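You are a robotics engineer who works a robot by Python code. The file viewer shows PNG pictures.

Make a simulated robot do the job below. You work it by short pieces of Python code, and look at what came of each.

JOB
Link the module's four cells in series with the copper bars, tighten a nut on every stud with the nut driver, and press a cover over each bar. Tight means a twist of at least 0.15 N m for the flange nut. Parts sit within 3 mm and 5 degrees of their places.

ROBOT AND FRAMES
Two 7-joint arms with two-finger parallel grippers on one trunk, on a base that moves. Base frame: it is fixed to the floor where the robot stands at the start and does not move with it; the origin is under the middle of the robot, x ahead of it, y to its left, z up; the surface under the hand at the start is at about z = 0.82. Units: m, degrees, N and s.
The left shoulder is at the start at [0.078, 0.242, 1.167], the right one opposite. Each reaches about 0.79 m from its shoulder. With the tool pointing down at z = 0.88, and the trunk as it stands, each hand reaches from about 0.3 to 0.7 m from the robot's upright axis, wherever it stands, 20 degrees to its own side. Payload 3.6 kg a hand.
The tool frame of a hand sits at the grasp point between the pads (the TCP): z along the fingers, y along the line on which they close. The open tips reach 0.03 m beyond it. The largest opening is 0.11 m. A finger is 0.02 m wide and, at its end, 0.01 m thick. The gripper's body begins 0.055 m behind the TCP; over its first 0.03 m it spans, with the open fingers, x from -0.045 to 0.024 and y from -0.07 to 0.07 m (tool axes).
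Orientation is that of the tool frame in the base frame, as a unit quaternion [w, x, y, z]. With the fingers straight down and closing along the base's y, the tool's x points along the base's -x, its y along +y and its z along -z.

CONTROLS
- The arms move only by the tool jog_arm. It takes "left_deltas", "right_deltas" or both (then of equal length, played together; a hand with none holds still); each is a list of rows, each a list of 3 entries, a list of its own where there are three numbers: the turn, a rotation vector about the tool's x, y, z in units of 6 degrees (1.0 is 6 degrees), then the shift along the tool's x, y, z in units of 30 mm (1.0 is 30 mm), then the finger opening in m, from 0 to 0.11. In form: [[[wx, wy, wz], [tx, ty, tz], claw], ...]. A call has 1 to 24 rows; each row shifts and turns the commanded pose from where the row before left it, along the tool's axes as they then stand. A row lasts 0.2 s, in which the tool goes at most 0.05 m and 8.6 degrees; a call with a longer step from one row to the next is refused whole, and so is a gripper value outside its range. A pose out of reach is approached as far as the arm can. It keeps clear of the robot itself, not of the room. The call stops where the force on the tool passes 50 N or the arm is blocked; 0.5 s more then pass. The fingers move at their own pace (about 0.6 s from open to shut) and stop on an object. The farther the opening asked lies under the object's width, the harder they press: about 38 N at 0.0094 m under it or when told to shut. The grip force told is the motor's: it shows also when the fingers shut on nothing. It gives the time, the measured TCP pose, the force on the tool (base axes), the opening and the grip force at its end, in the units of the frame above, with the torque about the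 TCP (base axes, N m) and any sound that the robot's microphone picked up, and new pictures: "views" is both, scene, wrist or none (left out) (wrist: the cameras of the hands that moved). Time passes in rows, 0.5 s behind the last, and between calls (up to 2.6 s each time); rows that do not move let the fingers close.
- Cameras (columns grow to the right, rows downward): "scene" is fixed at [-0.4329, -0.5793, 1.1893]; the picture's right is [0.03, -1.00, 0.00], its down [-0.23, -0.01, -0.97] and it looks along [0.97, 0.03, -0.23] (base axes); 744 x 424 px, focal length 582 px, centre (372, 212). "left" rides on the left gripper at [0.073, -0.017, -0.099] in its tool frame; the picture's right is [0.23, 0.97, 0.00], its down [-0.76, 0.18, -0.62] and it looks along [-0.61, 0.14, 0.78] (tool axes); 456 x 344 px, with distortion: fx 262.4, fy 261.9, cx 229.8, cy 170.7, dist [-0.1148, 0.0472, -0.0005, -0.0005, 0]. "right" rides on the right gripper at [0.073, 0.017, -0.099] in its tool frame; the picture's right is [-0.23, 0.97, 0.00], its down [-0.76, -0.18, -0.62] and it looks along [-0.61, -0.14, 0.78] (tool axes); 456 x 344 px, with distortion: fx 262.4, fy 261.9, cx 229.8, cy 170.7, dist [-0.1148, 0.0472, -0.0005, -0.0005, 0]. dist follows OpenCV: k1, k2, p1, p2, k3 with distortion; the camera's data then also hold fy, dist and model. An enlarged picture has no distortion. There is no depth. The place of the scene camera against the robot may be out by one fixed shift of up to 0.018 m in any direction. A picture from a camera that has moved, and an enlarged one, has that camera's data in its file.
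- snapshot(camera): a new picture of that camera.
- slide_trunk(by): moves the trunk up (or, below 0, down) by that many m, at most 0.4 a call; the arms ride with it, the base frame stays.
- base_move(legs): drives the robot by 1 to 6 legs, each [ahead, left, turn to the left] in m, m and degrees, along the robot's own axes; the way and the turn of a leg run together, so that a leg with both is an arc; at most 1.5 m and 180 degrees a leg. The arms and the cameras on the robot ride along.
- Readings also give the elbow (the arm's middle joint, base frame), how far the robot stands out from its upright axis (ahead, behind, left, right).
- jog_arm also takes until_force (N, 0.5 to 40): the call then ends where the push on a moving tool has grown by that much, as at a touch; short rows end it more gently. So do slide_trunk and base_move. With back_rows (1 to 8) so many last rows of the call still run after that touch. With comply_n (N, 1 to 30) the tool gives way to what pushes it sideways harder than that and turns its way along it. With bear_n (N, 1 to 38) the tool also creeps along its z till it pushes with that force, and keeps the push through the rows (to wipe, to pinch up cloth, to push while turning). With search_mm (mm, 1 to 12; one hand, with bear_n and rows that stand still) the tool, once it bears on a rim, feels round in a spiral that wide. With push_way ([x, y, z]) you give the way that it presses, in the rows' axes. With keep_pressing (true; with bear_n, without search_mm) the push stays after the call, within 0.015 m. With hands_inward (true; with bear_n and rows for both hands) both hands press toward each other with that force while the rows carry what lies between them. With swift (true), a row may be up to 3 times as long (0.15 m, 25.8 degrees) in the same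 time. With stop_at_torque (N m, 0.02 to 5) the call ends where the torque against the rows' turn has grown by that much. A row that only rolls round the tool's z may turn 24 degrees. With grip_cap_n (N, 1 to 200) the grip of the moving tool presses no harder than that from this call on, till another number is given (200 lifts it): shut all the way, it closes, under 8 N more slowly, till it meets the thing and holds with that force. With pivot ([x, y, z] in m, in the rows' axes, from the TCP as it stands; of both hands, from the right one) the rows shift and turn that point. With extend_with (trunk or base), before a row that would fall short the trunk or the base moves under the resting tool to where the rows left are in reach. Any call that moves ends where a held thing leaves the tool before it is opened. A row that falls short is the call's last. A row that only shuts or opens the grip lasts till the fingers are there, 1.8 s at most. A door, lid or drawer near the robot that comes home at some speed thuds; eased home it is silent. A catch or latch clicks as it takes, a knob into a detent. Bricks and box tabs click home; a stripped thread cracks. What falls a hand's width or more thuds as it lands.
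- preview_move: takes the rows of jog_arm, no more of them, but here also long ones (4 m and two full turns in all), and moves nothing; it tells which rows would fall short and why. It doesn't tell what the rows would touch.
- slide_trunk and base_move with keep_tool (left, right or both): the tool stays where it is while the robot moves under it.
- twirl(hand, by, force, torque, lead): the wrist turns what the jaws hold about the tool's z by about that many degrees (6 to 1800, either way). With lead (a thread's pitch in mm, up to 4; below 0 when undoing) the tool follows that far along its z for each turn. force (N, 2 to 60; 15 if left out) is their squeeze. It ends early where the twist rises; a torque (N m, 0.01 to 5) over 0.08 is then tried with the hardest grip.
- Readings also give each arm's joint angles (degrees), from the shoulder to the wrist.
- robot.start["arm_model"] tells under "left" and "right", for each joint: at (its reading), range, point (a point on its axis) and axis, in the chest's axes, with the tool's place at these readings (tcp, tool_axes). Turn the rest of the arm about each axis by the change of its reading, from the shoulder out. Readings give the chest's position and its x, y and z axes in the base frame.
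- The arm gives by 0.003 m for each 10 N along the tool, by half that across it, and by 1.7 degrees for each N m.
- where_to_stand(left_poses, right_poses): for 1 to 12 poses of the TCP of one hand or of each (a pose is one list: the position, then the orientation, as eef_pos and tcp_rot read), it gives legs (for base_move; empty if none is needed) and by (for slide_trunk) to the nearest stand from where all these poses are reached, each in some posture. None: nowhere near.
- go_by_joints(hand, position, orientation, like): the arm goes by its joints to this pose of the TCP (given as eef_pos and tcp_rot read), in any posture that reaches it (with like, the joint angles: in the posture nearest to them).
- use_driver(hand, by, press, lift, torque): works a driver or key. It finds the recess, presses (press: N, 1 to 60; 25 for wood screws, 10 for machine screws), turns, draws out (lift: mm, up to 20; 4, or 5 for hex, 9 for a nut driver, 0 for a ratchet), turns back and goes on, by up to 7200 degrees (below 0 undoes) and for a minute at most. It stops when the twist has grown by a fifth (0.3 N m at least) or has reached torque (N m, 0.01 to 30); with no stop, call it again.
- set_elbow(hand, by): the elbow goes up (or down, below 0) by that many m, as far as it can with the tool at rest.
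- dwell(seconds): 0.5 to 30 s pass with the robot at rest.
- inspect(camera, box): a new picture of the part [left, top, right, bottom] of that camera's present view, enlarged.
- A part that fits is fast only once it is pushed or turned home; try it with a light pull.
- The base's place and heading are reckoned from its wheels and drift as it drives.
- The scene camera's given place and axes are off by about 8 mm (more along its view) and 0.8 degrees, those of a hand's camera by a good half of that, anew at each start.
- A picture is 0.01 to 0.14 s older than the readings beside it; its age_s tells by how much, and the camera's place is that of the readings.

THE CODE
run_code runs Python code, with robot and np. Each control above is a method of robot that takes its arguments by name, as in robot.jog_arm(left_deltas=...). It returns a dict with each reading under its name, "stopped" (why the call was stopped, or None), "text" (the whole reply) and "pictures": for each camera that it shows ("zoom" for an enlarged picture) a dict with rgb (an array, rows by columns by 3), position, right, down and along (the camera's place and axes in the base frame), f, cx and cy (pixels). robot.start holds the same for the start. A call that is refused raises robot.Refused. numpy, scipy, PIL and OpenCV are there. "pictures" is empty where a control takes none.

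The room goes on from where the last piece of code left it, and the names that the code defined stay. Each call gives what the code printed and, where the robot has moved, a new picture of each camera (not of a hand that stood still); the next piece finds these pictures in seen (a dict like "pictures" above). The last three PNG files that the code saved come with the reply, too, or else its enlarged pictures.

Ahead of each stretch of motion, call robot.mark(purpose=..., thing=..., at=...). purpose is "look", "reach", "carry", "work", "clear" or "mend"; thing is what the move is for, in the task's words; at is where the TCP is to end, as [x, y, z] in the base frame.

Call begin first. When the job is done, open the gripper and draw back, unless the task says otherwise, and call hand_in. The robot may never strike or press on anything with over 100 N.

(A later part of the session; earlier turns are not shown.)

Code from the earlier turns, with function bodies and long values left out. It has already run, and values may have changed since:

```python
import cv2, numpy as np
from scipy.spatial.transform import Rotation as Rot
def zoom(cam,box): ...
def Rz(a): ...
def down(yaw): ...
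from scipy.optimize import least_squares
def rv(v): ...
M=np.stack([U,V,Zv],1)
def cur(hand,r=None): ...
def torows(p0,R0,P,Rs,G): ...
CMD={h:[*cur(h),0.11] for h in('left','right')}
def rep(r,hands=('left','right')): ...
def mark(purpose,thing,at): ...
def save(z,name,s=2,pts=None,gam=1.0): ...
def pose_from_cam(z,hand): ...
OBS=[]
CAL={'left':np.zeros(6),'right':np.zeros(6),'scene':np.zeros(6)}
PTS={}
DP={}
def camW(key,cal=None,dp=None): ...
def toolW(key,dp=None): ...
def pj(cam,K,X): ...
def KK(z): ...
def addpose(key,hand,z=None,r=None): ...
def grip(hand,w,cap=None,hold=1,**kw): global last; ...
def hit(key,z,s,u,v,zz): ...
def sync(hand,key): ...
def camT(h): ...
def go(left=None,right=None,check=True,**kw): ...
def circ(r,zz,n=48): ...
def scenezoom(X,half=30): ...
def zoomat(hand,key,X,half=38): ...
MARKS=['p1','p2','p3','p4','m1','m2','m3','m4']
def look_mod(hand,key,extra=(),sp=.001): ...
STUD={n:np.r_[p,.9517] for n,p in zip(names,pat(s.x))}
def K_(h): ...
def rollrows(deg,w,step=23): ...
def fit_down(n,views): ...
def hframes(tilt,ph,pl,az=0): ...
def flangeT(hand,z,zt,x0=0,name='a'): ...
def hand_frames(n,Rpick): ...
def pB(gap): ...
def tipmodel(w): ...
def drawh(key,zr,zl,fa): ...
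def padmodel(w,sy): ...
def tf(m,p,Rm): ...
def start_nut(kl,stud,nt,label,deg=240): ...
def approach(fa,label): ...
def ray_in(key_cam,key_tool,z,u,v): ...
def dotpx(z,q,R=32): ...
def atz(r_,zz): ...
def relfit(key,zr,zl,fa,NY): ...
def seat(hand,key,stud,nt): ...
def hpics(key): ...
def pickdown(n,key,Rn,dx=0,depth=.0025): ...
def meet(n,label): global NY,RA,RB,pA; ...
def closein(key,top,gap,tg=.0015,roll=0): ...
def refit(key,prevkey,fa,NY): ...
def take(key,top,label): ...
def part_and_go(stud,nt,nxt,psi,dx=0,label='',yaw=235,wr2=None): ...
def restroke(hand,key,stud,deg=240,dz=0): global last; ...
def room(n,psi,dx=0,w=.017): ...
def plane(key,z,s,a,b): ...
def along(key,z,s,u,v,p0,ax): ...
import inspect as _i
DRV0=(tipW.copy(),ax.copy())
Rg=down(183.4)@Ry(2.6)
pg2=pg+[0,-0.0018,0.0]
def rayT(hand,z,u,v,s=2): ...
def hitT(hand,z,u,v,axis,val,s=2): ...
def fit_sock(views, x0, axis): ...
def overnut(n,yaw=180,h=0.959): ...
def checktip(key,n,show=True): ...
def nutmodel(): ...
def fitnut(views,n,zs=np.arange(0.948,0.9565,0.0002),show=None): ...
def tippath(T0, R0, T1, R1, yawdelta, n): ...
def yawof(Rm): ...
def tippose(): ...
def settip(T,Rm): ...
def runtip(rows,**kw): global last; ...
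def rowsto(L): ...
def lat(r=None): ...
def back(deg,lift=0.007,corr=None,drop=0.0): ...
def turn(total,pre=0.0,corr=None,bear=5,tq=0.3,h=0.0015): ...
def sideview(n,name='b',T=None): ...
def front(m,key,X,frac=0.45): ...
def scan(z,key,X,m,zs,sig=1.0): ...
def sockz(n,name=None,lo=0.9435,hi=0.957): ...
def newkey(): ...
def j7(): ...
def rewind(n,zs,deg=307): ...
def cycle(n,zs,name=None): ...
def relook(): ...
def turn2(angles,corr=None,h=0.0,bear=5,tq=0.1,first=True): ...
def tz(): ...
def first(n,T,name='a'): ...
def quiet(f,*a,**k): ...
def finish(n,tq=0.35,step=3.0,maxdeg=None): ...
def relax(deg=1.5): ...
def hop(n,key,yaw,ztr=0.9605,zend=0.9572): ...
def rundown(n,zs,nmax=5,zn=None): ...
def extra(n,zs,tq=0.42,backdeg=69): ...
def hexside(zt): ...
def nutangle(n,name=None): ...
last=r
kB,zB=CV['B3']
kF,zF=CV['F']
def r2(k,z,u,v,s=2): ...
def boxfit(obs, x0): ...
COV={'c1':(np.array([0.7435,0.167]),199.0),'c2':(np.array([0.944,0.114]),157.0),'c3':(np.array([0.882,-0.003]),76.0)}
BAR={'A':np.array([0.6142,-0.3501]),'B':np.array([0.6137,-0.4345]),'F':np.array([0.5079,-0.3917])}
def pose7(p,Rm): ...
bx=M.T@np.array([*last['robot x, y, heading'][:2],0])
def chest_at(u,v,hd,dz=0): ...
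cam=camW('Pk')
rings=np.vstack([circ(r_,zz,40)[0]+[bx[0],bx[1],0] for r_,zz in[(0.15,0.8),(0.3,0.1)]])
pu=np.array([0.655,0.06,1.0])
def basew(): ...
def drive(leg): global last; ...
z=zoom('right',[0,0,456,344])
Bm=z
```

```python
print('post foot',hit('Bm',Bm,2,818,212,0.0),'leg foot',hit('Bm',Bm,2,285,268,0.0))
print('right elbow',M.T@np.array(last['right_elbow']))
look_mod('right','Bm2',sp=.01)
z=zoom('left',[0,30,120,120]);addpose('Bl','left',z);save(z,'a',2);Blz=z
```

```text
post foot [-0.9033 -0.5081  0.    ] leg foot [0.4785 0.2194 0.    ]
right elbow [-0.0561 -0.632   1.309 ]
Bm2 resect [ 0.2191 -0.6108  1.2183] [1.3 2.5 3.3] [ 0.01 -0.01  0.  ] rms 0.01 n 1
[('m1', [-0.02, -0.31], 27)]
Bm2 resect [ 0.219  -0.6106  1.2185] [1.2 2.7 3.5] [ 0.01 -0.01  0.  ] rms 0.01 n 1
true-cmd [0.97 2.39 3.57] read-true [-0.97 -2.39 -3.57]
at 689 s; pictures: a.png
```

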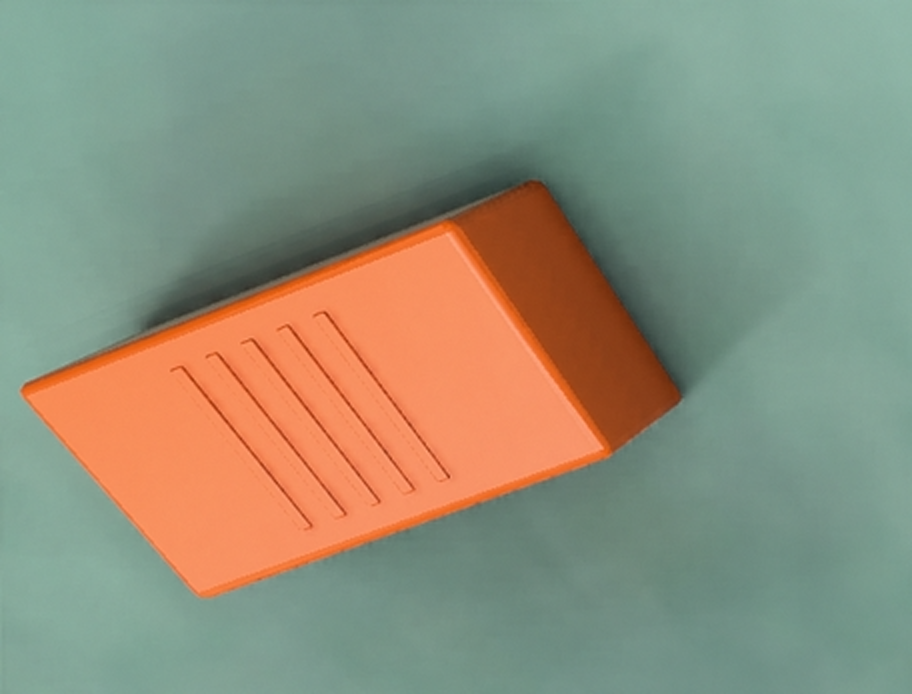

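```python
r=drive([0.047,0.041,0])
c,y=COV['c3']
ph=np.array([*c,0.925])
mark('reach','cover',[*c,0.856])
r=go(left=[(ph+[0,-0.02,0.04],down(85),0.055),(ph,down(y),0.055)])
z=zoom('left',[130,20,330,171]);addpose('C3','left',z);C3z=z
def boxm(L=0.072,Wd=0.032,Hh=0.023):
    c=[(-L/2,-Wd/2),(L/2,-Wd/2),(L/2,Wd/2),(-L/2,Wd/2)]
    return np.array([[x,y,h] for h in(0,Hh) for x,y in c])
save(z,'a',2,pj(camW('C3'),KK(z),boxm()@Rz(y).T+[*c,0.82]))
```

```text
base [ 0.1818 -0.1302] -41.4 None
t 690.1 stopped: None
left p [ 0.8541 -0.1784  1.0003] err mm [0. 0. 0.] rot [0. 0. 0.] F [-0.   0.9 -0.3] M [ 0.02 -0.    0.01] w 0.0595 gf 0.1 q [123.8, 55.1, -123.8, 82.1, -102.9, 94.5, -11.1]
right p [ 0.2812 -0.6122  1.2149] err mm [0. 0. 0.] rot [0. 0. 0.] F [-0.1  0.3  0.5] M [ 0.01 -0.01  0.03] w 0.059 gf 0.0 q [151.0, 58.4, -108.8, 108.5, -106.4, 134.6, 15.5]
t 692.9 stopped: None
left p [ 0.8814 -0.0032  0.9248] err mm [-0.6 -0.2 -0.2] rot [0.16 0.17 0.03] F [-0.8  0.9 -0.8] M [-0.07 -0.1  -0.03] w 0.0557 gf 0.0 q [124.1, 78.1, -129.0, 83.7, -110.0, 90.7, -86.8]
  | left joints allow a turn about the tool's z of: [80.0, -260.0]
at 693 s; pictures: scene, right, left, a.png
```

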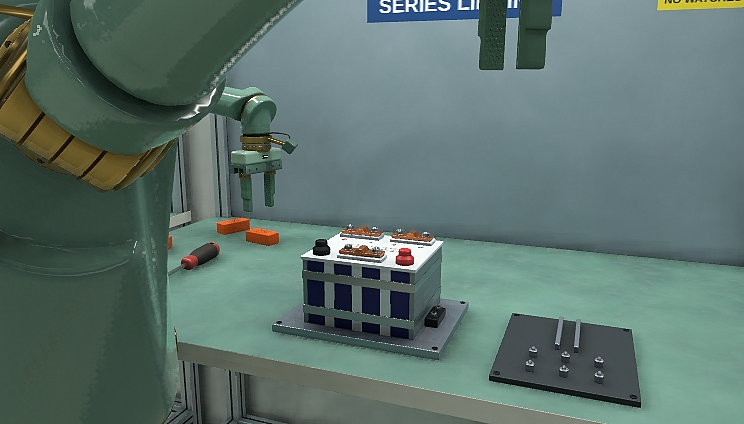

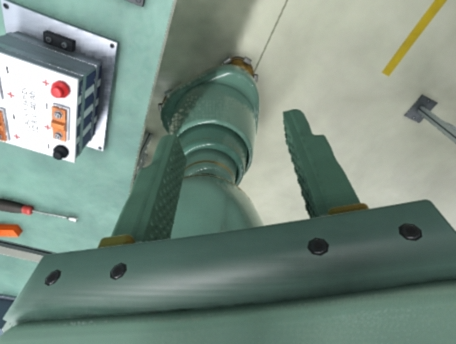

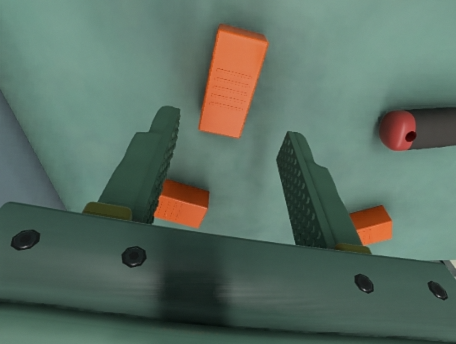

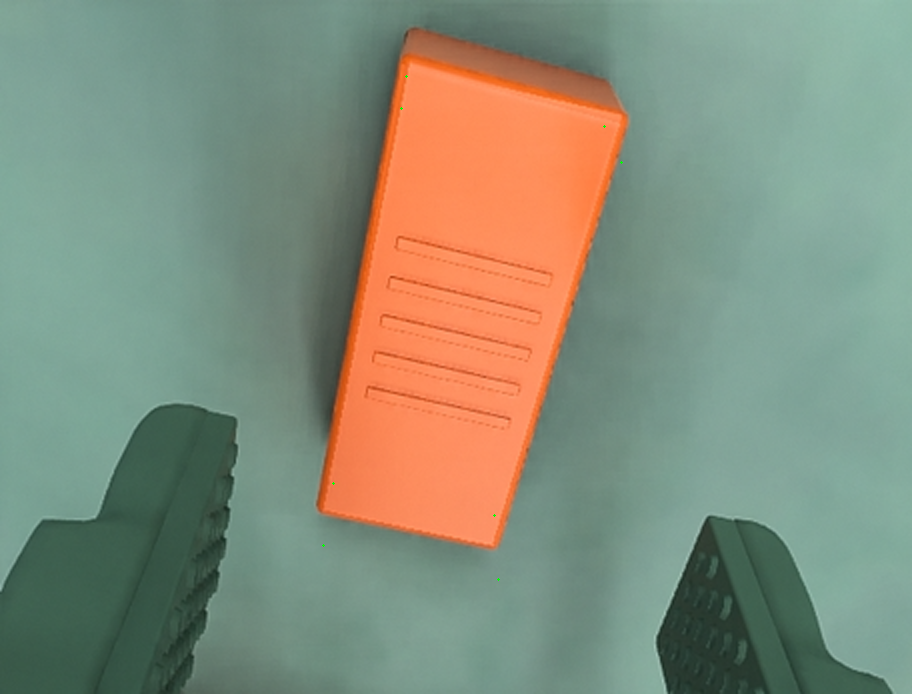

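```python
from scipy.spatial import ConvexHull
from skimage import measure as _m  if False else None
```

```text
Traceback (most recent call last):
  File "code157", line 2
    from skimage import measure as _m  if False else None
                                       ^^
SyntaxError: invalid syntax
at 693 s; pictures: none, as the robot has not moved
```

```python
from scipy.spatial import ConvexHull
def outline(z,seed,up=3,thr=25):
    im=z['rgb'].astype(np.float32);f=cv2.resize(im[...,0]-im[...,1],None,fx=up,fy=up,interpolation=cv2.INTER_CUBIC)
    bw=(f>thr).astype(np.uint8);k,lab=cv2.connectedComponents(bw)
    j=lab[int(seed[1]*up),int(seed[0]*up)];assert j>0
    cs,_=cv2.findContours((lab==j).astype(np.uint8),cv2.RETR_EXTERNAL,cv2.CHAIN_APPROX_NONE)
    c=max(cs,key=len)[:,0,:].astype(float);c=(c+.5)/up;H_,W_=im.shape[:2]
    c=c[(c[:,0]>1)&(c[:,1]>1)&(c[:,0]<W_-1)&(c[:,1]<H_-1)]
    return c[::max(1,len(c)//300)]
def bevbox(L,Wd,Hh,b=0.0006):
    P=[]
    for sx in(-1,1):
        for sy in(-1,1):
            P+=[[sx*(L/2-b),sy*(Wd/2-b),Hh],[sx*L/2,sy*(Wd/2-b),Hh-b],[sx*(L/2-b),sy*Wd/2,Hh-b],[sx*L/2,sy*(Wd/2-b),0],[sx*(L/2-b),sy*Wd/2,0]]
    return np.array(P)
def hulld(cam,K,P,c):
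    eq=ConvexHull(pj(cam,K,P)).equations;return (c@eq[:,:2].T+eq[:,2]).max(1)
c3,y3=COV['c3']
V_=[('C3',C3z,outline(C3z,(230,150))),('Bl',Blz,outline(Blz,(150,210))),(kB,zB,outline(zB,(235,135))),(kF,zF,outline(zF,(220,150)))]
def f(x):
    out=[]
    for i,(k_,z,c) in enumerate(V_):
        p=x[4+3*i:7+3*i];P=bevbox(*x[:3])@Rz(p[2]).T+[p[0],p[1],x[3]]
        out.append(hulld(camW(k_),KK(z),P,c))
    return np.r_[np.concatenate(out),(x[3]-0.820)*1e4]
s=least_squares(f,np.r_[0.072,0.032,0.023,0.82,np.tile([*c3,y3],4)],x_scale=np.r_[[1e-3]*4,np.tile([1e-3,1e-3,1],4)],loss='soft_l1',f_scale=0.5)
print(s.x[:4].round(5),s.x[4:].reshape(-1,3).round(4),np.abs(s.fun).mean())
p=s.x[4:7];save(C3z,'a',2,pj(camW('C3'),KK(C3z),bevbox(*s.x[:3])@Rz(p[2]).T+[p[0],p[1],s.x[3]]))
```

```text
[0.0717 0.0324 0.0244 0.8217] [[ 0.8819 -0.01   75.3013]
 [ 0.8827 -0.0132 75.0923]
 [ 0.8806 -0.0064 75.6193]
 [ 0.8808 -0.0043 75.7089]] 0.2444287550798598
at 693 s; pictures: a.png
```

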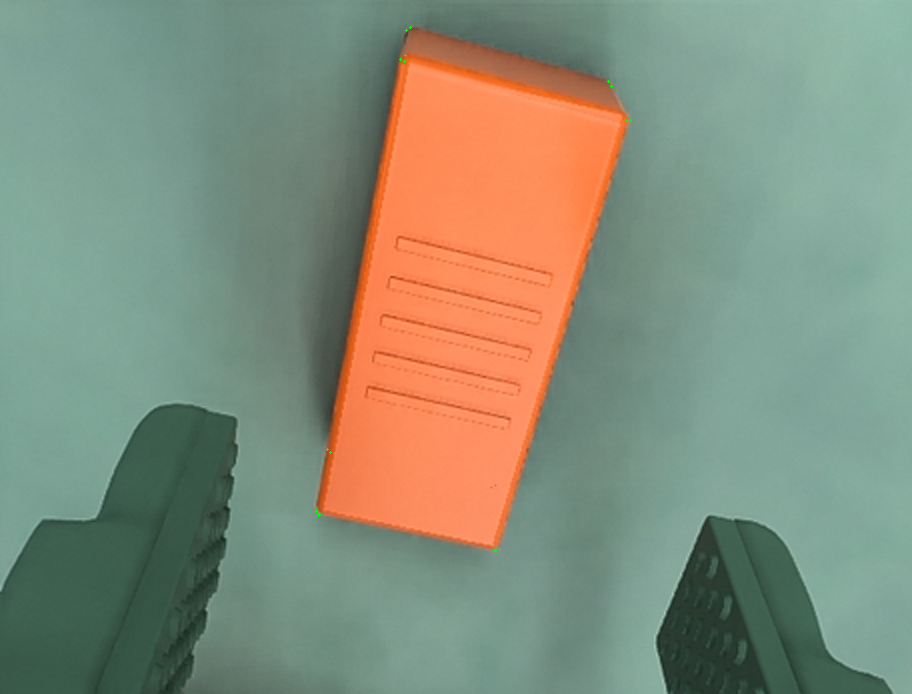

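```python
DIM=s.x[:3].copy()
sync('left','C3')
pc=np.array([p[0],p[1],0.860]);Rc=down(p[2])
mark('reach','cover',pc)
r=go(left=[(pc+[0,0,0.03],Rc,0.05),(pc,Rc,0.048)],vmax=0.025)
z=zoom('left',[120,60,340,226]);addpose('C3b','left',z);C3b=z
def fitcover(key,z,seed,x0,fixz=None):
    c=outline(z,seed)
    def f(x): return hulld(camW(key),KK(z),bevbox(*DIM)@Rz(x[2]).T+[x[0],x[1],x[3]],c)
    s=least_squares(f,x0,x_scale=[1e-3,1e-3,1,1e-3],loss='cauchy',f_scale=0.5);return s.x,np.median(np.abs(s.fun))
x,e=fitcover('C3b',z,(230,130),np.r_[p,0.8217]);print(x,e,toolW('C3b')[0])
save(z,'a',2,pj(camW('C3b'),KK(z),bevbox(*DIM)@Rz(x[2]).T+[x[0],x[1],x[3]]))
```

```text
t 694.8 stopped: None
left p [ 0.8823 -0.0113  0.8595] err mm [ 0.5 -1.3 -0.5] rot [0.   0.   0.06] F [-0.8  0.2 -0.8] M [ 0.01 -0.03  0.03] w 0.0481 gf 0.0 q [110.4, 75.1, -124.7, 80.6, -105.2, 78.6, -82.7]
  | left joints allow a turn about the tool's z of: [90.0, -250.0]
[ 0.8817 -0.0113 75.1069  0.822 ] 0.2129249033058045 [ 0.8822 -0.0105  0.8597]
at 695 s; pictures: scene, left, a.png
```

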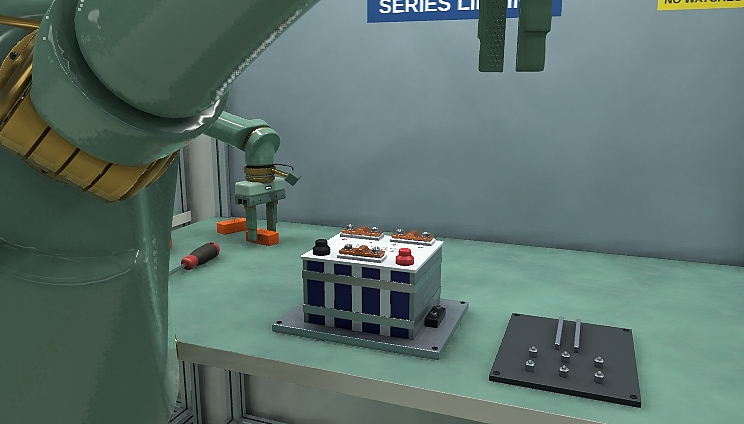

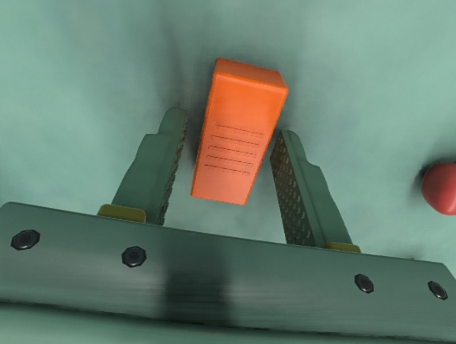

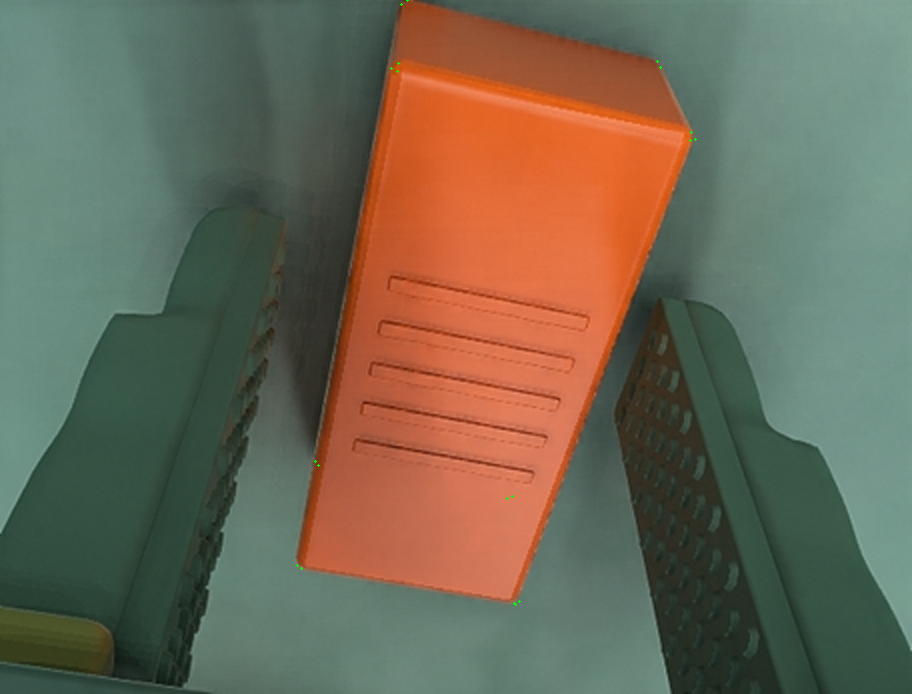

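```python
r=grip('left',0.0,cap=30)
off=np.array([0.0,-0.005])
hv=np.array([*(BAR['B']+off),1.003])
mark('carry','cover',[*BAR['B'],0.972])
r=go(left=[(pc+[0,0,0.07],Rc),(np.array([0.72,-0.30,1.02]),down(87)),(hv,down(89.0))],blend=0.05)
look_mod('left','K1',sp=.008)
z=zoom('left',[110,30,350,211]);K1z=z
```

```text
t 695.8 stopped: None
left p [ 0.8819 -0.0112  0.8596] err mm [ 0.  -1.2 -0.4] rot [0.16 0.01 0.06] F [0.3 0.3 0.8] M [ 0.01  0.   -0.01] w 0.0324 gf 28.9 q [110.4, 75.2, -124.6, 80.6, -105.3, 78.8, -82.7]
  | left joints allow a turn about the tool's z of: [90.0, -250.0]
t 699.8 stopped: None
left p [ 0.6149 -0.4368  1.0027] err mm [ 1.2  2.7 -0.3] rot [-0.19  0.13 -0.14] F [-0.5  1.   0.7] M [ 0.03 -0.01 -0.03] w 0.0324 gf 28.7 q [112.2, 15.9, -104.1, 82.7, -105.9, 97.3, -15.4]
  | left joints allow a turn about the tool's z of: [150.0, -210.0]
K1 resect [ 0.6175 -0.4358  1.0045] [3.3 2.3 1.6] [ 0. -0. -0.] rms 0.01 n 1
[('p1', [-2.02, -1.81], 49), ('p4', [-0.35, -0.38], 49), ('m2', [-1.76, -1.15], 29), ('m4', 'area', 12)]
K1 resect [ 0.6176 -0.433   1.0018] [ 3.4  5.1 -1.1] [ 0.14 -0.07  0.22] rms 0.26 n 3
true-cmd [ 3.9   6.54 -1.16] read-true [-2.67 -3.8   0.86]
at 700 s; pictures: scene, left, 1987_zoom.png, 1988_zoom.png, 1989_zoom.png
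```

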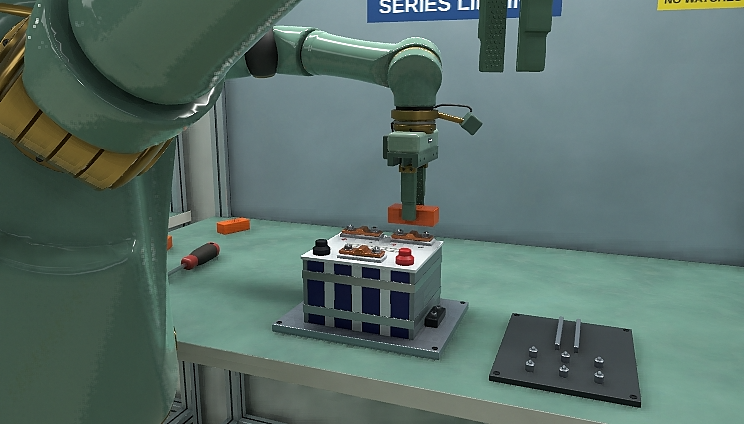

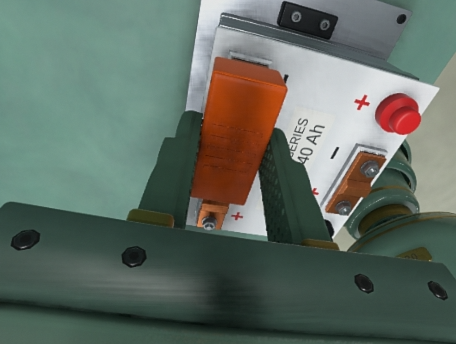

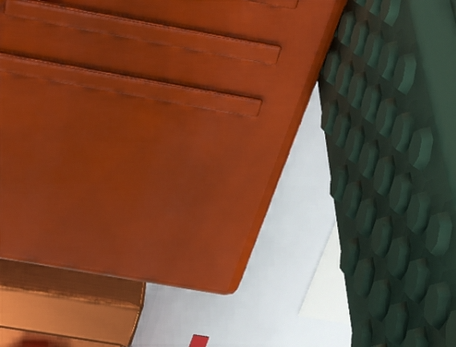

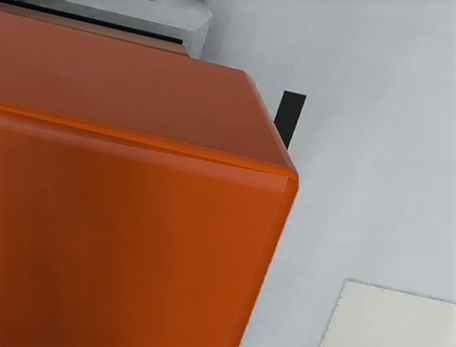

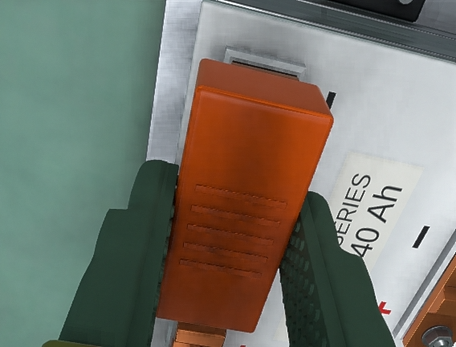

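```python
print(MARKS);print({k:np.round(v,4).tolist() for k,v in PTS.items()})
src=_i.getsource(look_mod).replace('def look_mod(hand,key,extra=(),sp=.001):','def look_mod2(hand,key,extra=(),sp=.001,d0=None):').replace("SIG[key]=2","SIG[key]=2;DP[key]=np.array(ODO if d0 is None else d0,float)").replace('resect(key,sp=sp)','resect2(key,sp,np.array(ODO if d0 is None else d0,float))').replace('42<area<52','40<area<53').replace('24<area<30','23<area<31')
def resect2(key,sp,d0):
    ob=[o for o in OBS if o[0]==key and isinstance(o[2],str) and o[2] in PTS]
    sg=np.r_[sp,sp,0.001,0.003,0.003,0.003 if sp<0.003 else 0.02]
    def f(d):
        cam=camW(key,CAL,{key:d});return np.concatenate([(pj(cam,o[1],PTS[o[2]])[0]-o[3:5])/o[5] for o in ob]+[(d-d0)/sg])
    s=least_squares(f,d0,x_scale=1e-3,loss='soft_l1',f_scale=2);DP[key]=s.x
    e=f(s.x)[:-6];print(key,'resect',toolW(key)[0],(s.x[:3]*1000).round(1),np.degrees(s.x[3:]).round(2),'rms',np.sqrt(np.mean(e**2)).round(2) if len(e) else None,'n',len(ob))
exec(src)
ODO=DP['K1'].copy()
look_mod2('left','K1',sp=.008)
z=zoom('left',[170,20,430,240]);cam=camW('K1')
save(z,'a',2,pj(cam,KK(z),np.array([v for v in PTS.values()]+list(STUD.values()))))
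```

```text
['p1', 'p2', 'p3', 'p4', 'm1', 'm2', 'm3', 'm4']
{'B1': [0.6143, -0.3291, 0.9403], 'B2': [0.6138, -0.3712, 0.9408], 'B3': [0.6138, -0.4137, 0.9405], 'B4': [0.6137, -0.4555, 0.9402], 'F+': [0.5078, -0.3706, 0.9404], 'F-': [0.5076, -0.4128, 0.9405], 'b1L': [0.5472, -0.651, 0.8404], 'b1R': [0.5469, -0.693, 0.8399], 'b2L': [0.5907, -0.6748, 0.8432], 'b2R': [0.5902, -0.7156, 0.8336], 'b3b': [0.6097, -0.6065, 0.8312], 'b3f': [0.5678, -0.6087, 0.8312], 'mBR': [0.6473, -0.5096, 0.8314], 'mFL': [0.4744, -0.2742, 0.8321], 'nA': [0.4447, -0.6455, 0.8333], 'nB': [0.4871, -0.6167, 0.8335], 'nC': [0.5201, -0.6553, 0.8335], 'nD': [0.4879, -0.7324, 0.8334], 'p3': [0.5889, -0.4132, 0.9337], 'p4': [0.5894, -0.3291, 0.9335], 'sBL': [0.6365, -0.5955, 0.8279], 'sBR': [0.6356, -0.7496, 0.8276], 'sFL': [0.4429, -0.5941, 0.8276], 'sFR': [0.4417, -0.7482, 0.8277], 'tBR': [0.636, -0.4777, 0.9331], 'tFL': [0.4853, -0.3062, 0.9328], 'p1': [0.5326, -0.455, 0.9339], 'p2': [0.5331, -0.3708, 0.9337], 'pin1': [0.5043, -0.6316, 0.8406], 'pin2': [0.5039, -0.6716, 0.8407], 'pin3': [0.5037, -0.7116, 0.8409], 'pin4': [0.4642, -0.6313, 0.8408], 'pin5': [0.464, -0.6714, 0.8409], 'sB1': [0.6145, -0.3289, 0.9515], 'sB2': [0.6141, -0.3712, 0.9516], 'sB3': [0.614, -0.4134, 0.9516], 'sB4': [0.6134, -0.4553, 0.9518], 'sF+': [0.5082, -0.3706, 0.9516], 'sF-': [0.508, -0.4129, 0.9519], 'hF': [0.6146, -0.327, 0.9609], 'm1': [0.5334, -0.3287, 0.9335], 'm2': [0.5328, -0.4129, 0.9336], 'm3': [0.5893, -0.3712, 0.9334], 'm4': [0.5887, -0.4553, 0.9335], 'c2R': [0.5601, -0.7159, 0.8338], 'nE': [0.4774, -0.6708, 0.8337], 'nF': [0.4638, -0.7114, 0.8432], 'pin6': [0.4639, -0.7114, 0.8411]}
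K1 resect [ 0.6176 -0.4329  1.0019] [ 3.4  5.1 -1. ] [ 0.14 -0.08  0.28] rms 0.15 n 3
[('p1', [0.02, -0.01], 47), ('p4', [0.01, -0.03], 48), ('m2', [-0.04, 0.02], 28), ('m4', 'area', 11)]
K1 resect [ 0.6176 -0.4329  1.0019] [ 3.4  5.1 -1. ] [ 0.14 -0.08  0.28] rms 0.15 n 3
true-cmd [ 3.93  6.59 -1.1 ] read-true [-2.7  -3.85  0.8 ]
at 700 s; pictures: a.png
```

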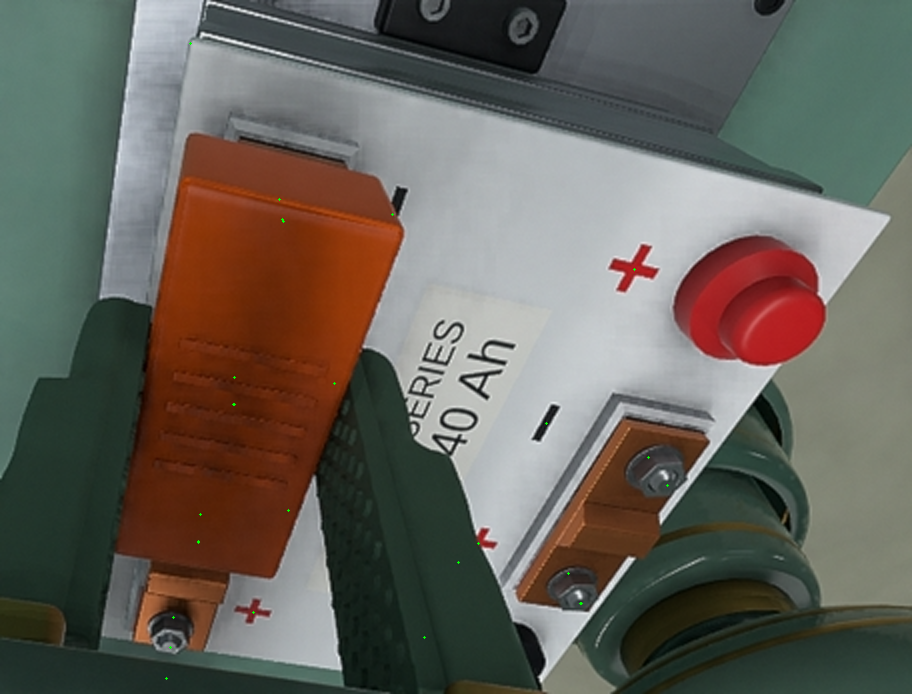

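```python
za=zoomat('left','K1',np.array([0.6136,-0.468,0.936]),26);zb=zoomat('left','K1',np.array([0.5078,-0.415,0.938]),38)
def rect(c,L,Wd,zz): return np.array([[a*Wd/2,b*L/2,0] for a,b in[(-1,-1),(1,-1),(1,1),(-1,1)]])@Rz(-0.32).T+[c[0],c[1],zz]
save(za,'a',2,pj(cam,KK(za),np.vstack([rect(BAR['B'],0.068,0.028,0.9335),rect(BAR['B'],0.068,0.028,0.937)])),gam=.8)
save(zb,'b',2,pj(cam,KK(zb),np.vstack([rect(BAR['F'],0.068,0.028,0.9335),rect(BAR['F'],0.068,0.028,0.937)])),gam=.8)
def inhand(z,x0=None,name=None):
    c=outline(z,pj(camT('left'),KK(z),[0.01,0,0.014])[0]);ct=camT('left')
    F=np.diag([1,-1,-1.])
    def P(x): return (bevbox(*DIM)@F)@rv(x[3:6]).T+x[:3]
    x0=np.array([0,0,0.0377,0,0,0]) if x0 is None else x0
    d=hulld(ct,KK(z),P(x0),c);c=c[np.abs(d)<z['f']*0.02]
    def f(x): return np.r_[hulld(ct,KK(z),P(x),c),x[3:6]/0.01,(x[2]-x0[2])/0.001]
    s=least_squares(f,x0,x_scale=1e-3,loss='cauchy',f_scale=0.3)
    print('in hand: bottom centre mm',(s.x[:3]*1000).round(2),'rot',np.degrees(s.x[3:]).round(2),'inl',(np.abs(s.fun[:len(c)])<.6).sum(),len(c))
    if name: save(z,name,2,pj(ct,KK(z),P(s.x)),gam=.8)
    return s.x
z=zoom('left',[130,45,340,213]);IH=inhand(z,name='c')
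```

```text
in hand: bottom centre mm [ 1.85 -0.39 36.77] rot [-0.4   0.17  0.37] inl 202 324
at 700 s; pictures: a.png, b.png, c.png
```

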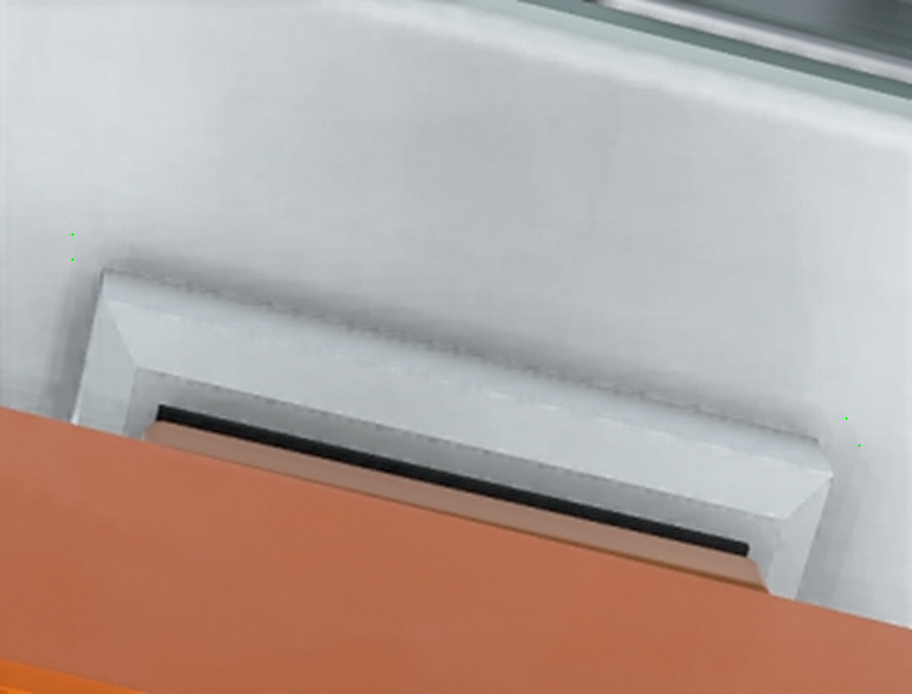

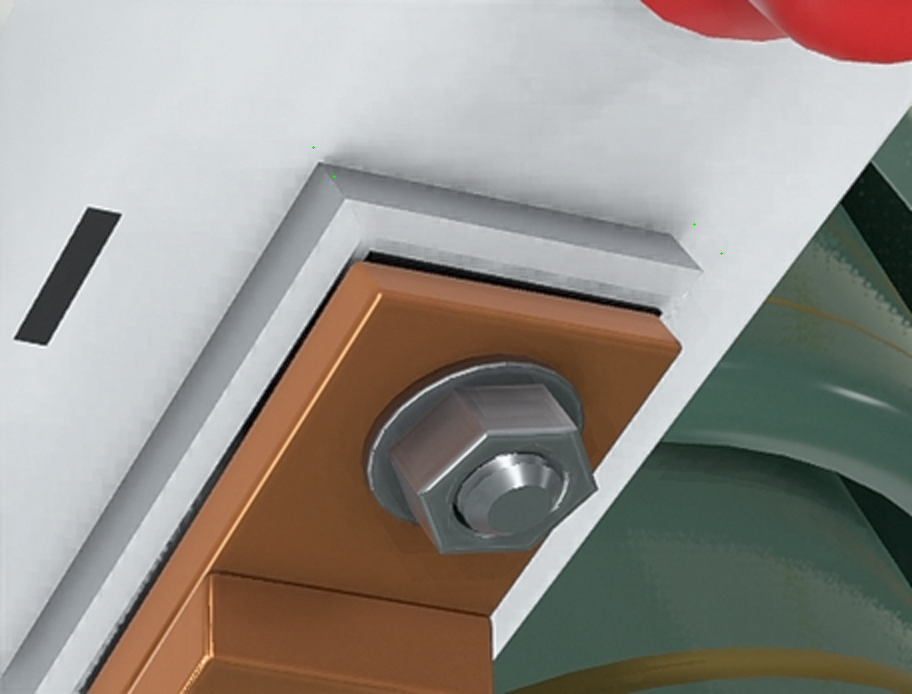

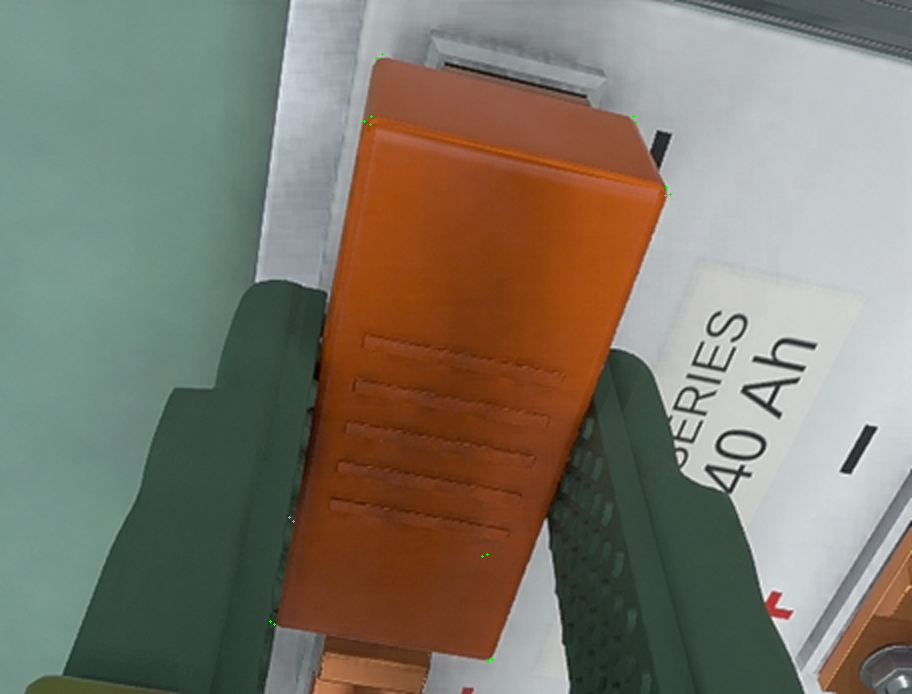

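```python
print([hit('K1',za,2,u,v,0.9335).round(4) for u,v in[(104,268),(819,439)]],[hit('K1',zb,2,u,v,0.9335).round(4) for u,v in[(321,162),(671,234)]])
zL=z
pT,RT=toolW('K1')
zS=scenezoom(np.array([*BAR['B'],0.962]),62)
F=np.diag([1,-1,-1.])
def joint(key,zL,zS,x0,dims=None,name='a'):
    pT,RT=toolW(key);ct=camT('left');cs=camW('scene')
    def Pt(x): return (bevbox(*(x[6:9] if dims is None else dims))@F)@rv(x[3:6]).T+x[:3]
    x0=np.r_[x0[:6],DIM if dims is None else dims]
    cL=outline(zL,pj(ct,KK(zL),[0.01,0,0.014])[0])
    seeds=[pj(cs,KK(zS),pT+RT@np.array([sx*0.025,0.016,0.022]))[0] for sx in(-1,1)]
    cS=np.vstack([outline(zS,sd,thr=35) for sd in seeds])
    cL=cL[np.abs(hulld(ct,KK(zL),Pt(x0),cL))<zL['f']*0.012]
    cS=cS[np.abs(hulld(cs,KK(zS),Pt(x0)@RT.T+pT,cS))<zS['f']*0.003]
    def f(x): return np.r_[hulld(ct,KK(zL),Pt(x),cL),hulld(cs,KK(zS),Pt(x)@RT.T+pT,cS)*.6,x[3:6]/0.01,(x[6:]-x0[6:])/0.01]
    s=least_squares(f,x0,x_scale=1e-3,loss='cauchy',f_scale=0.3)
    print('bottom centre mm',(s.x[:3]*1000).round(2),'rot',np.degrees(s.x[3:6]).round(2),'dims',(s.x[6:]*1000).round(2),len(cL),len(cS))
    if name: save(zS,name,2,pj(cs,KK(zS),np.vstack([Pt(s.x)@RT.T+pT]+[rect(b,0.066,0.026,0.9335) for b in BAR.values()])))
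    return s.x
J=joint('K1',zL,zS,IH)
```

```text
[array([ 0.6262, -0.4677,  0.9335]), array([ 0.6002, -0.4675,  0.9335])] [array([ 0.5205, -0.4248,  0.9335]), array([ 0.4947, -0.4245,  0.9335])]
bottom centre mm [ 0.74 -0.23 38.01] rot [0.06 0.58 0.27] dims [72.49 32.6  24.25] 318 474
at 700 s; pictures: a.png
```

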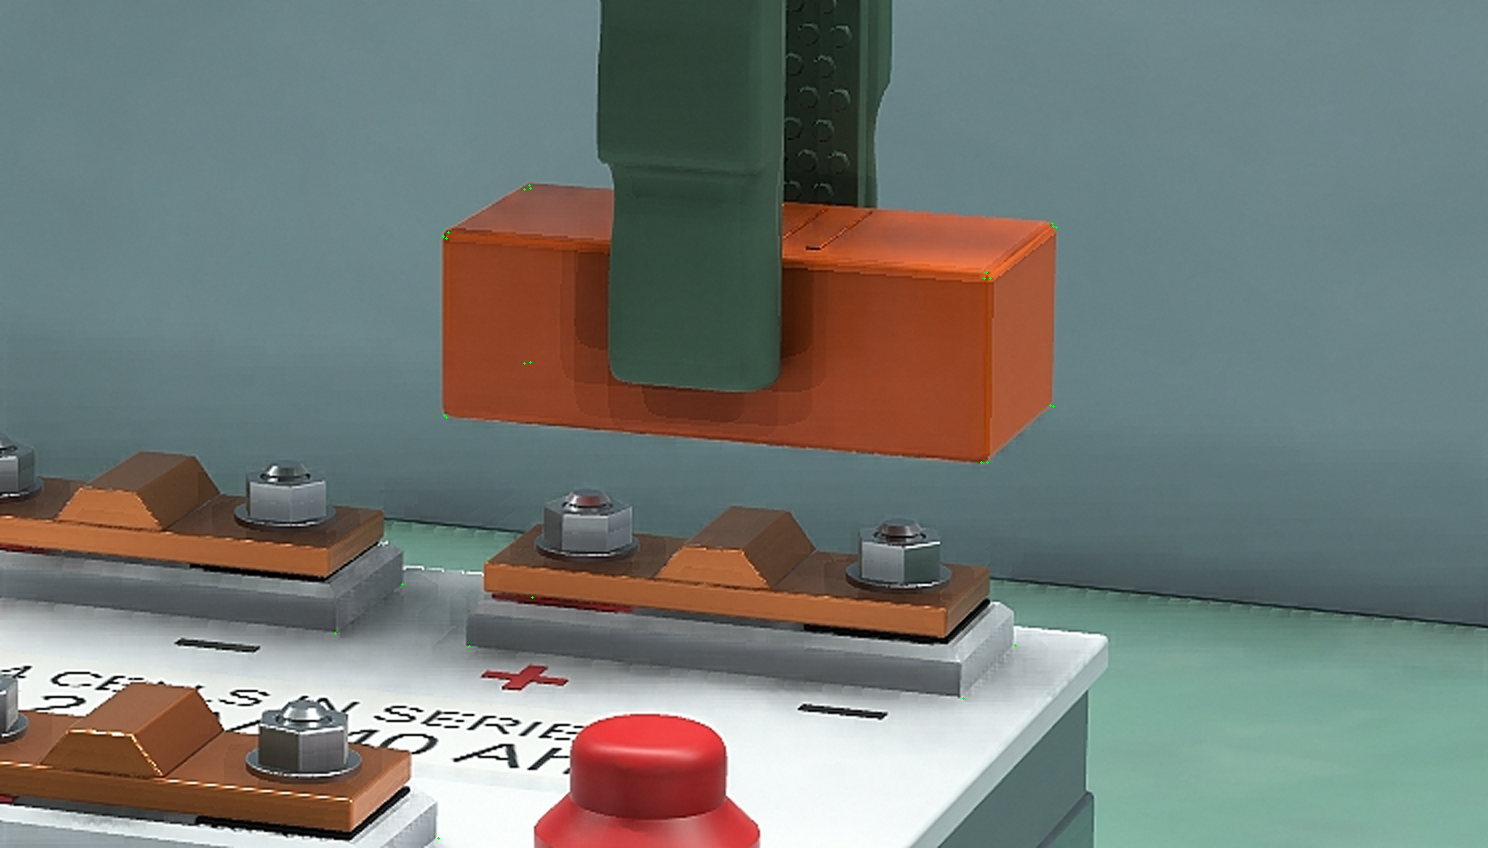

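```python
_cur0=cur;_pfc0=pose_from_cam
RC_=Rz(0.42);X0_=np.array([0.615,-0.435,0]);D_=np.array([0.0029,0.0042,0])
def fixp(p,Rm): return RC_@(p-X0_)+X0_+D_,RC_@Rm
def cur(hand,r=None): return fixp(*_cur0(hand,r))
def pose_from_cam(z,hand): return fixp(*_pfc0(z,hand))
CMD['right'][:2]=fixp(*CMD['right'][:2])
ODO=np.zeros(6)
DIM=J[6:9].copy();IH=J[:6].copy()
PL={'A':np.array([0.6140,-0.3502]),'B':np.array([0.6135,-0.4346]),'F':np.array([0.5078,-0.3917])}
def coverpose(n,zb,ih,du=0.0):
    Rt=down(89.68)@rv(ih[3:6]).T
    return np.array([PL[n][0]+du,PL[n][1],zb])-Rt@ih[:3],Rt
def covercheck(key,n,ih,name='a'):
    look_mod2('left',key,sp=.0015)
    pT,RT=toolW(key);C=pT+RT@ih[:3];Rc_=RT@rv(ih[3:6])
    print('cover - plinth mm',((C-[*PL[n],0.9335])*1000).round(2),'rot',np.degrees(Rot.from_matrix(Rc_@down(89.68).T).as_rotvec()).round(2))
    zS=scenezoom(np.array([*PL[n],0.950]),62)
    P=((bevbox(*DIM)@F)@rv(ih[3:6]).T+ih[:3])@RT.T+pT
    save(zS,name,2,pj(camW('scene'),KK(zS),P))
    return C
sync('left','K1')
p,Rt=coverpose('B',0.9525,IH,du=-0.0003)
r=go(left=[(p,Rt)],vmax=0.008)
C=covercheck('K2','B',IH)
```

```text
t 700.4 stopped: None
left p [ 0.6127 -0.4367  0.9911] err mm [-0.3 -2.5  0.6] rot [-0.04 -0.3   0.41] F [ 0.2 -0.7 -1.5] M [-0.01 -0.04  0.02] w 0.0324 gf 29.2 q [111.1, 14.6, -104.6, 82.0, -106.4, 97.0, -13.6]
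  | left joints allow a turn about the tool's z of: [160.0, -210.0]
K2 resect [ 0.6128 -0.4358  0.9908] [-0.3 -0.3  0.3] [ 0.12 -0.05  0.15] rms 0.25 n 3
[('p1', [-0.01, 0.0], 47), ('p4', [0.05, -0.1], 48), ('m2', [-0.03, 0.05], 28)]
K2 resect [ 0.6128 -0.4358  0.9908] [-0.3 -0.3  0.3] [ 0.12 -0.05  0.15] rms 0.25 n 3
true-cmd [-0.2  -1.57  0.33] read-true [-0.09 -0.88  0.25]
cover - plinth mm [-0.37 -1.51 19.33] rot [ 0.1  -0.19  0.35]
at 700 s; pictures: scene, left, a.png
```

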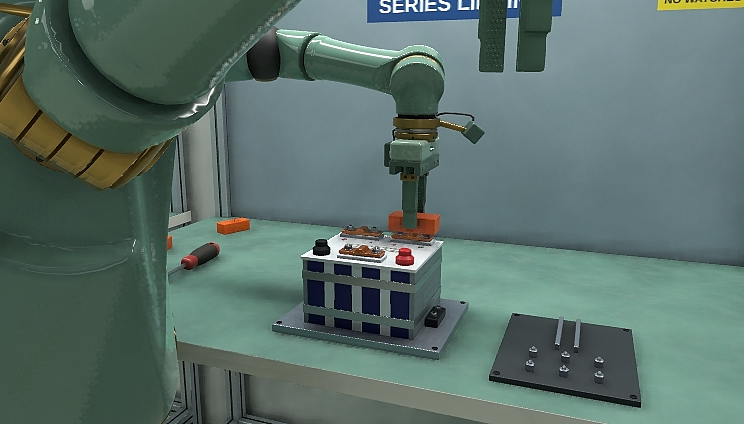

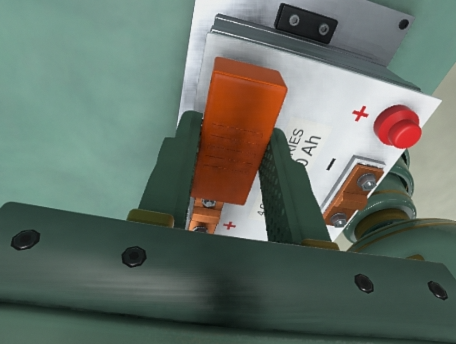

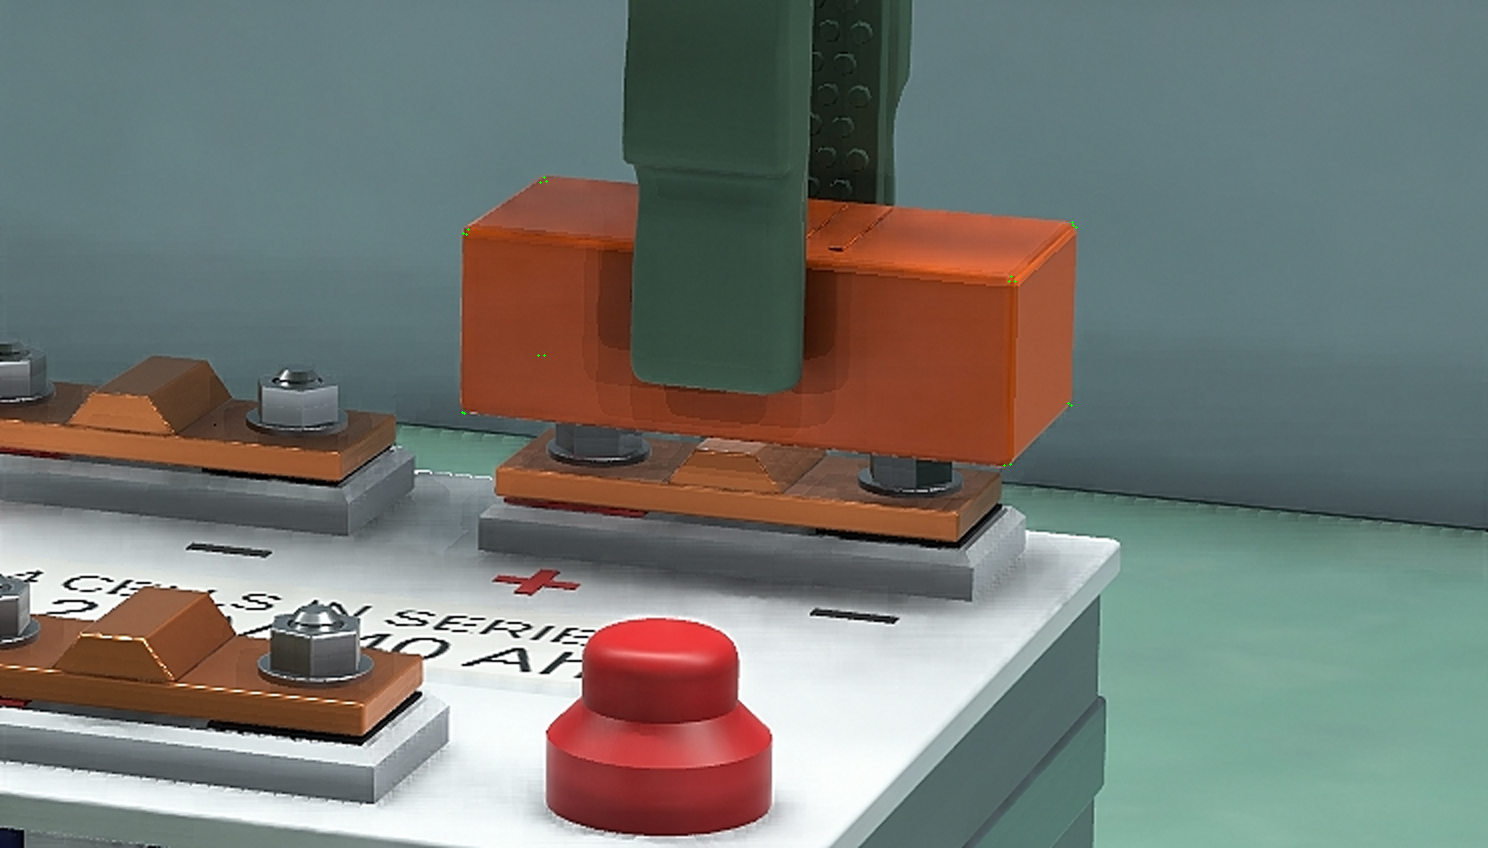

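```python
def lower(n,key,ih,zend=0.9335,du=-0.0003,f=4):
    global last
    sync('left',key);p0,R0=CMD['left'][:2];C=p0+R0@ih[:3]
    zs=[C[2]-0.002]+list(np.arange(C[2]-0.005,zend,-0.003))+[zend]
    L=[coverpose(n,zz,ih,du if zz>0.940 else 0) for zz in zs]
    rows=torows(p0,R0,[a for a,b in L],[b for a,b in L],[0]*len(L))
    r=robot.jog_arm(left_deltas=rows,until_force=f);last=r
    CMD['left']=[*L[-1],0.0];rep(r,['left'])
    if r['stopped']:CMD['left']=[*cur('left'),0.0]
    return r
mark('work','cover',[*PL['B'],0.9715])
r=lower('B','K2',IH)
C=covercheck('K3','B',IH)
```

```text
t 702.6 stopped: stopped in row 7 (left hand): the force on the tool changed by as much as was asked; the commanded pose now lies on the row's line, as far along as the tool got
left p [ 0.6134 -0.4347  0.9725] err mm [ 0.1 -0.5  1. ] rot [-0.38  0.22 -0.16] F [-0.3  1.5 -1.4] M [ 0.   -0.04  0.01] w 0.0324 gf 29.2 q [109.0, 15.0, -105.0, 82.6, -107.2, 94.8, -13.0]
  | left joints allow a turn about the tool's z of: [160.0, -210.0]
  | heard: snap
  | stopped in row 7 (left hand): the force on the tool changed by as much as was asked; the commanded pose now lies on the row's line, as far along as the tool got
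K3 resect [ 0.614  -0.4339  0.9724] [ 0.6  0.9 -0.1] [-0.02  0.03  0.08] rms 0.43 n 3
[('p1', [0.03, -0.06], 48), ('m2', [0.03, 0.09], 28), ('m3', 'area', 55), ('m4', 'area', 77)]
K3 resect [ 0.6136 -0.4338  0.9721] [ 0.2  1.  -0.4] [ 0.01 -0.02  0.02] rms 0.15 n 2
true-cmd [ 0.22  0.95 -0.44] read-true [-0.22 -0.95  0.44]
cover - plinth mm [0.21 0.22 0.54] rot [-0.34  0.17 -0.13]
at 703 s; pictures: scene, left, a.png
```

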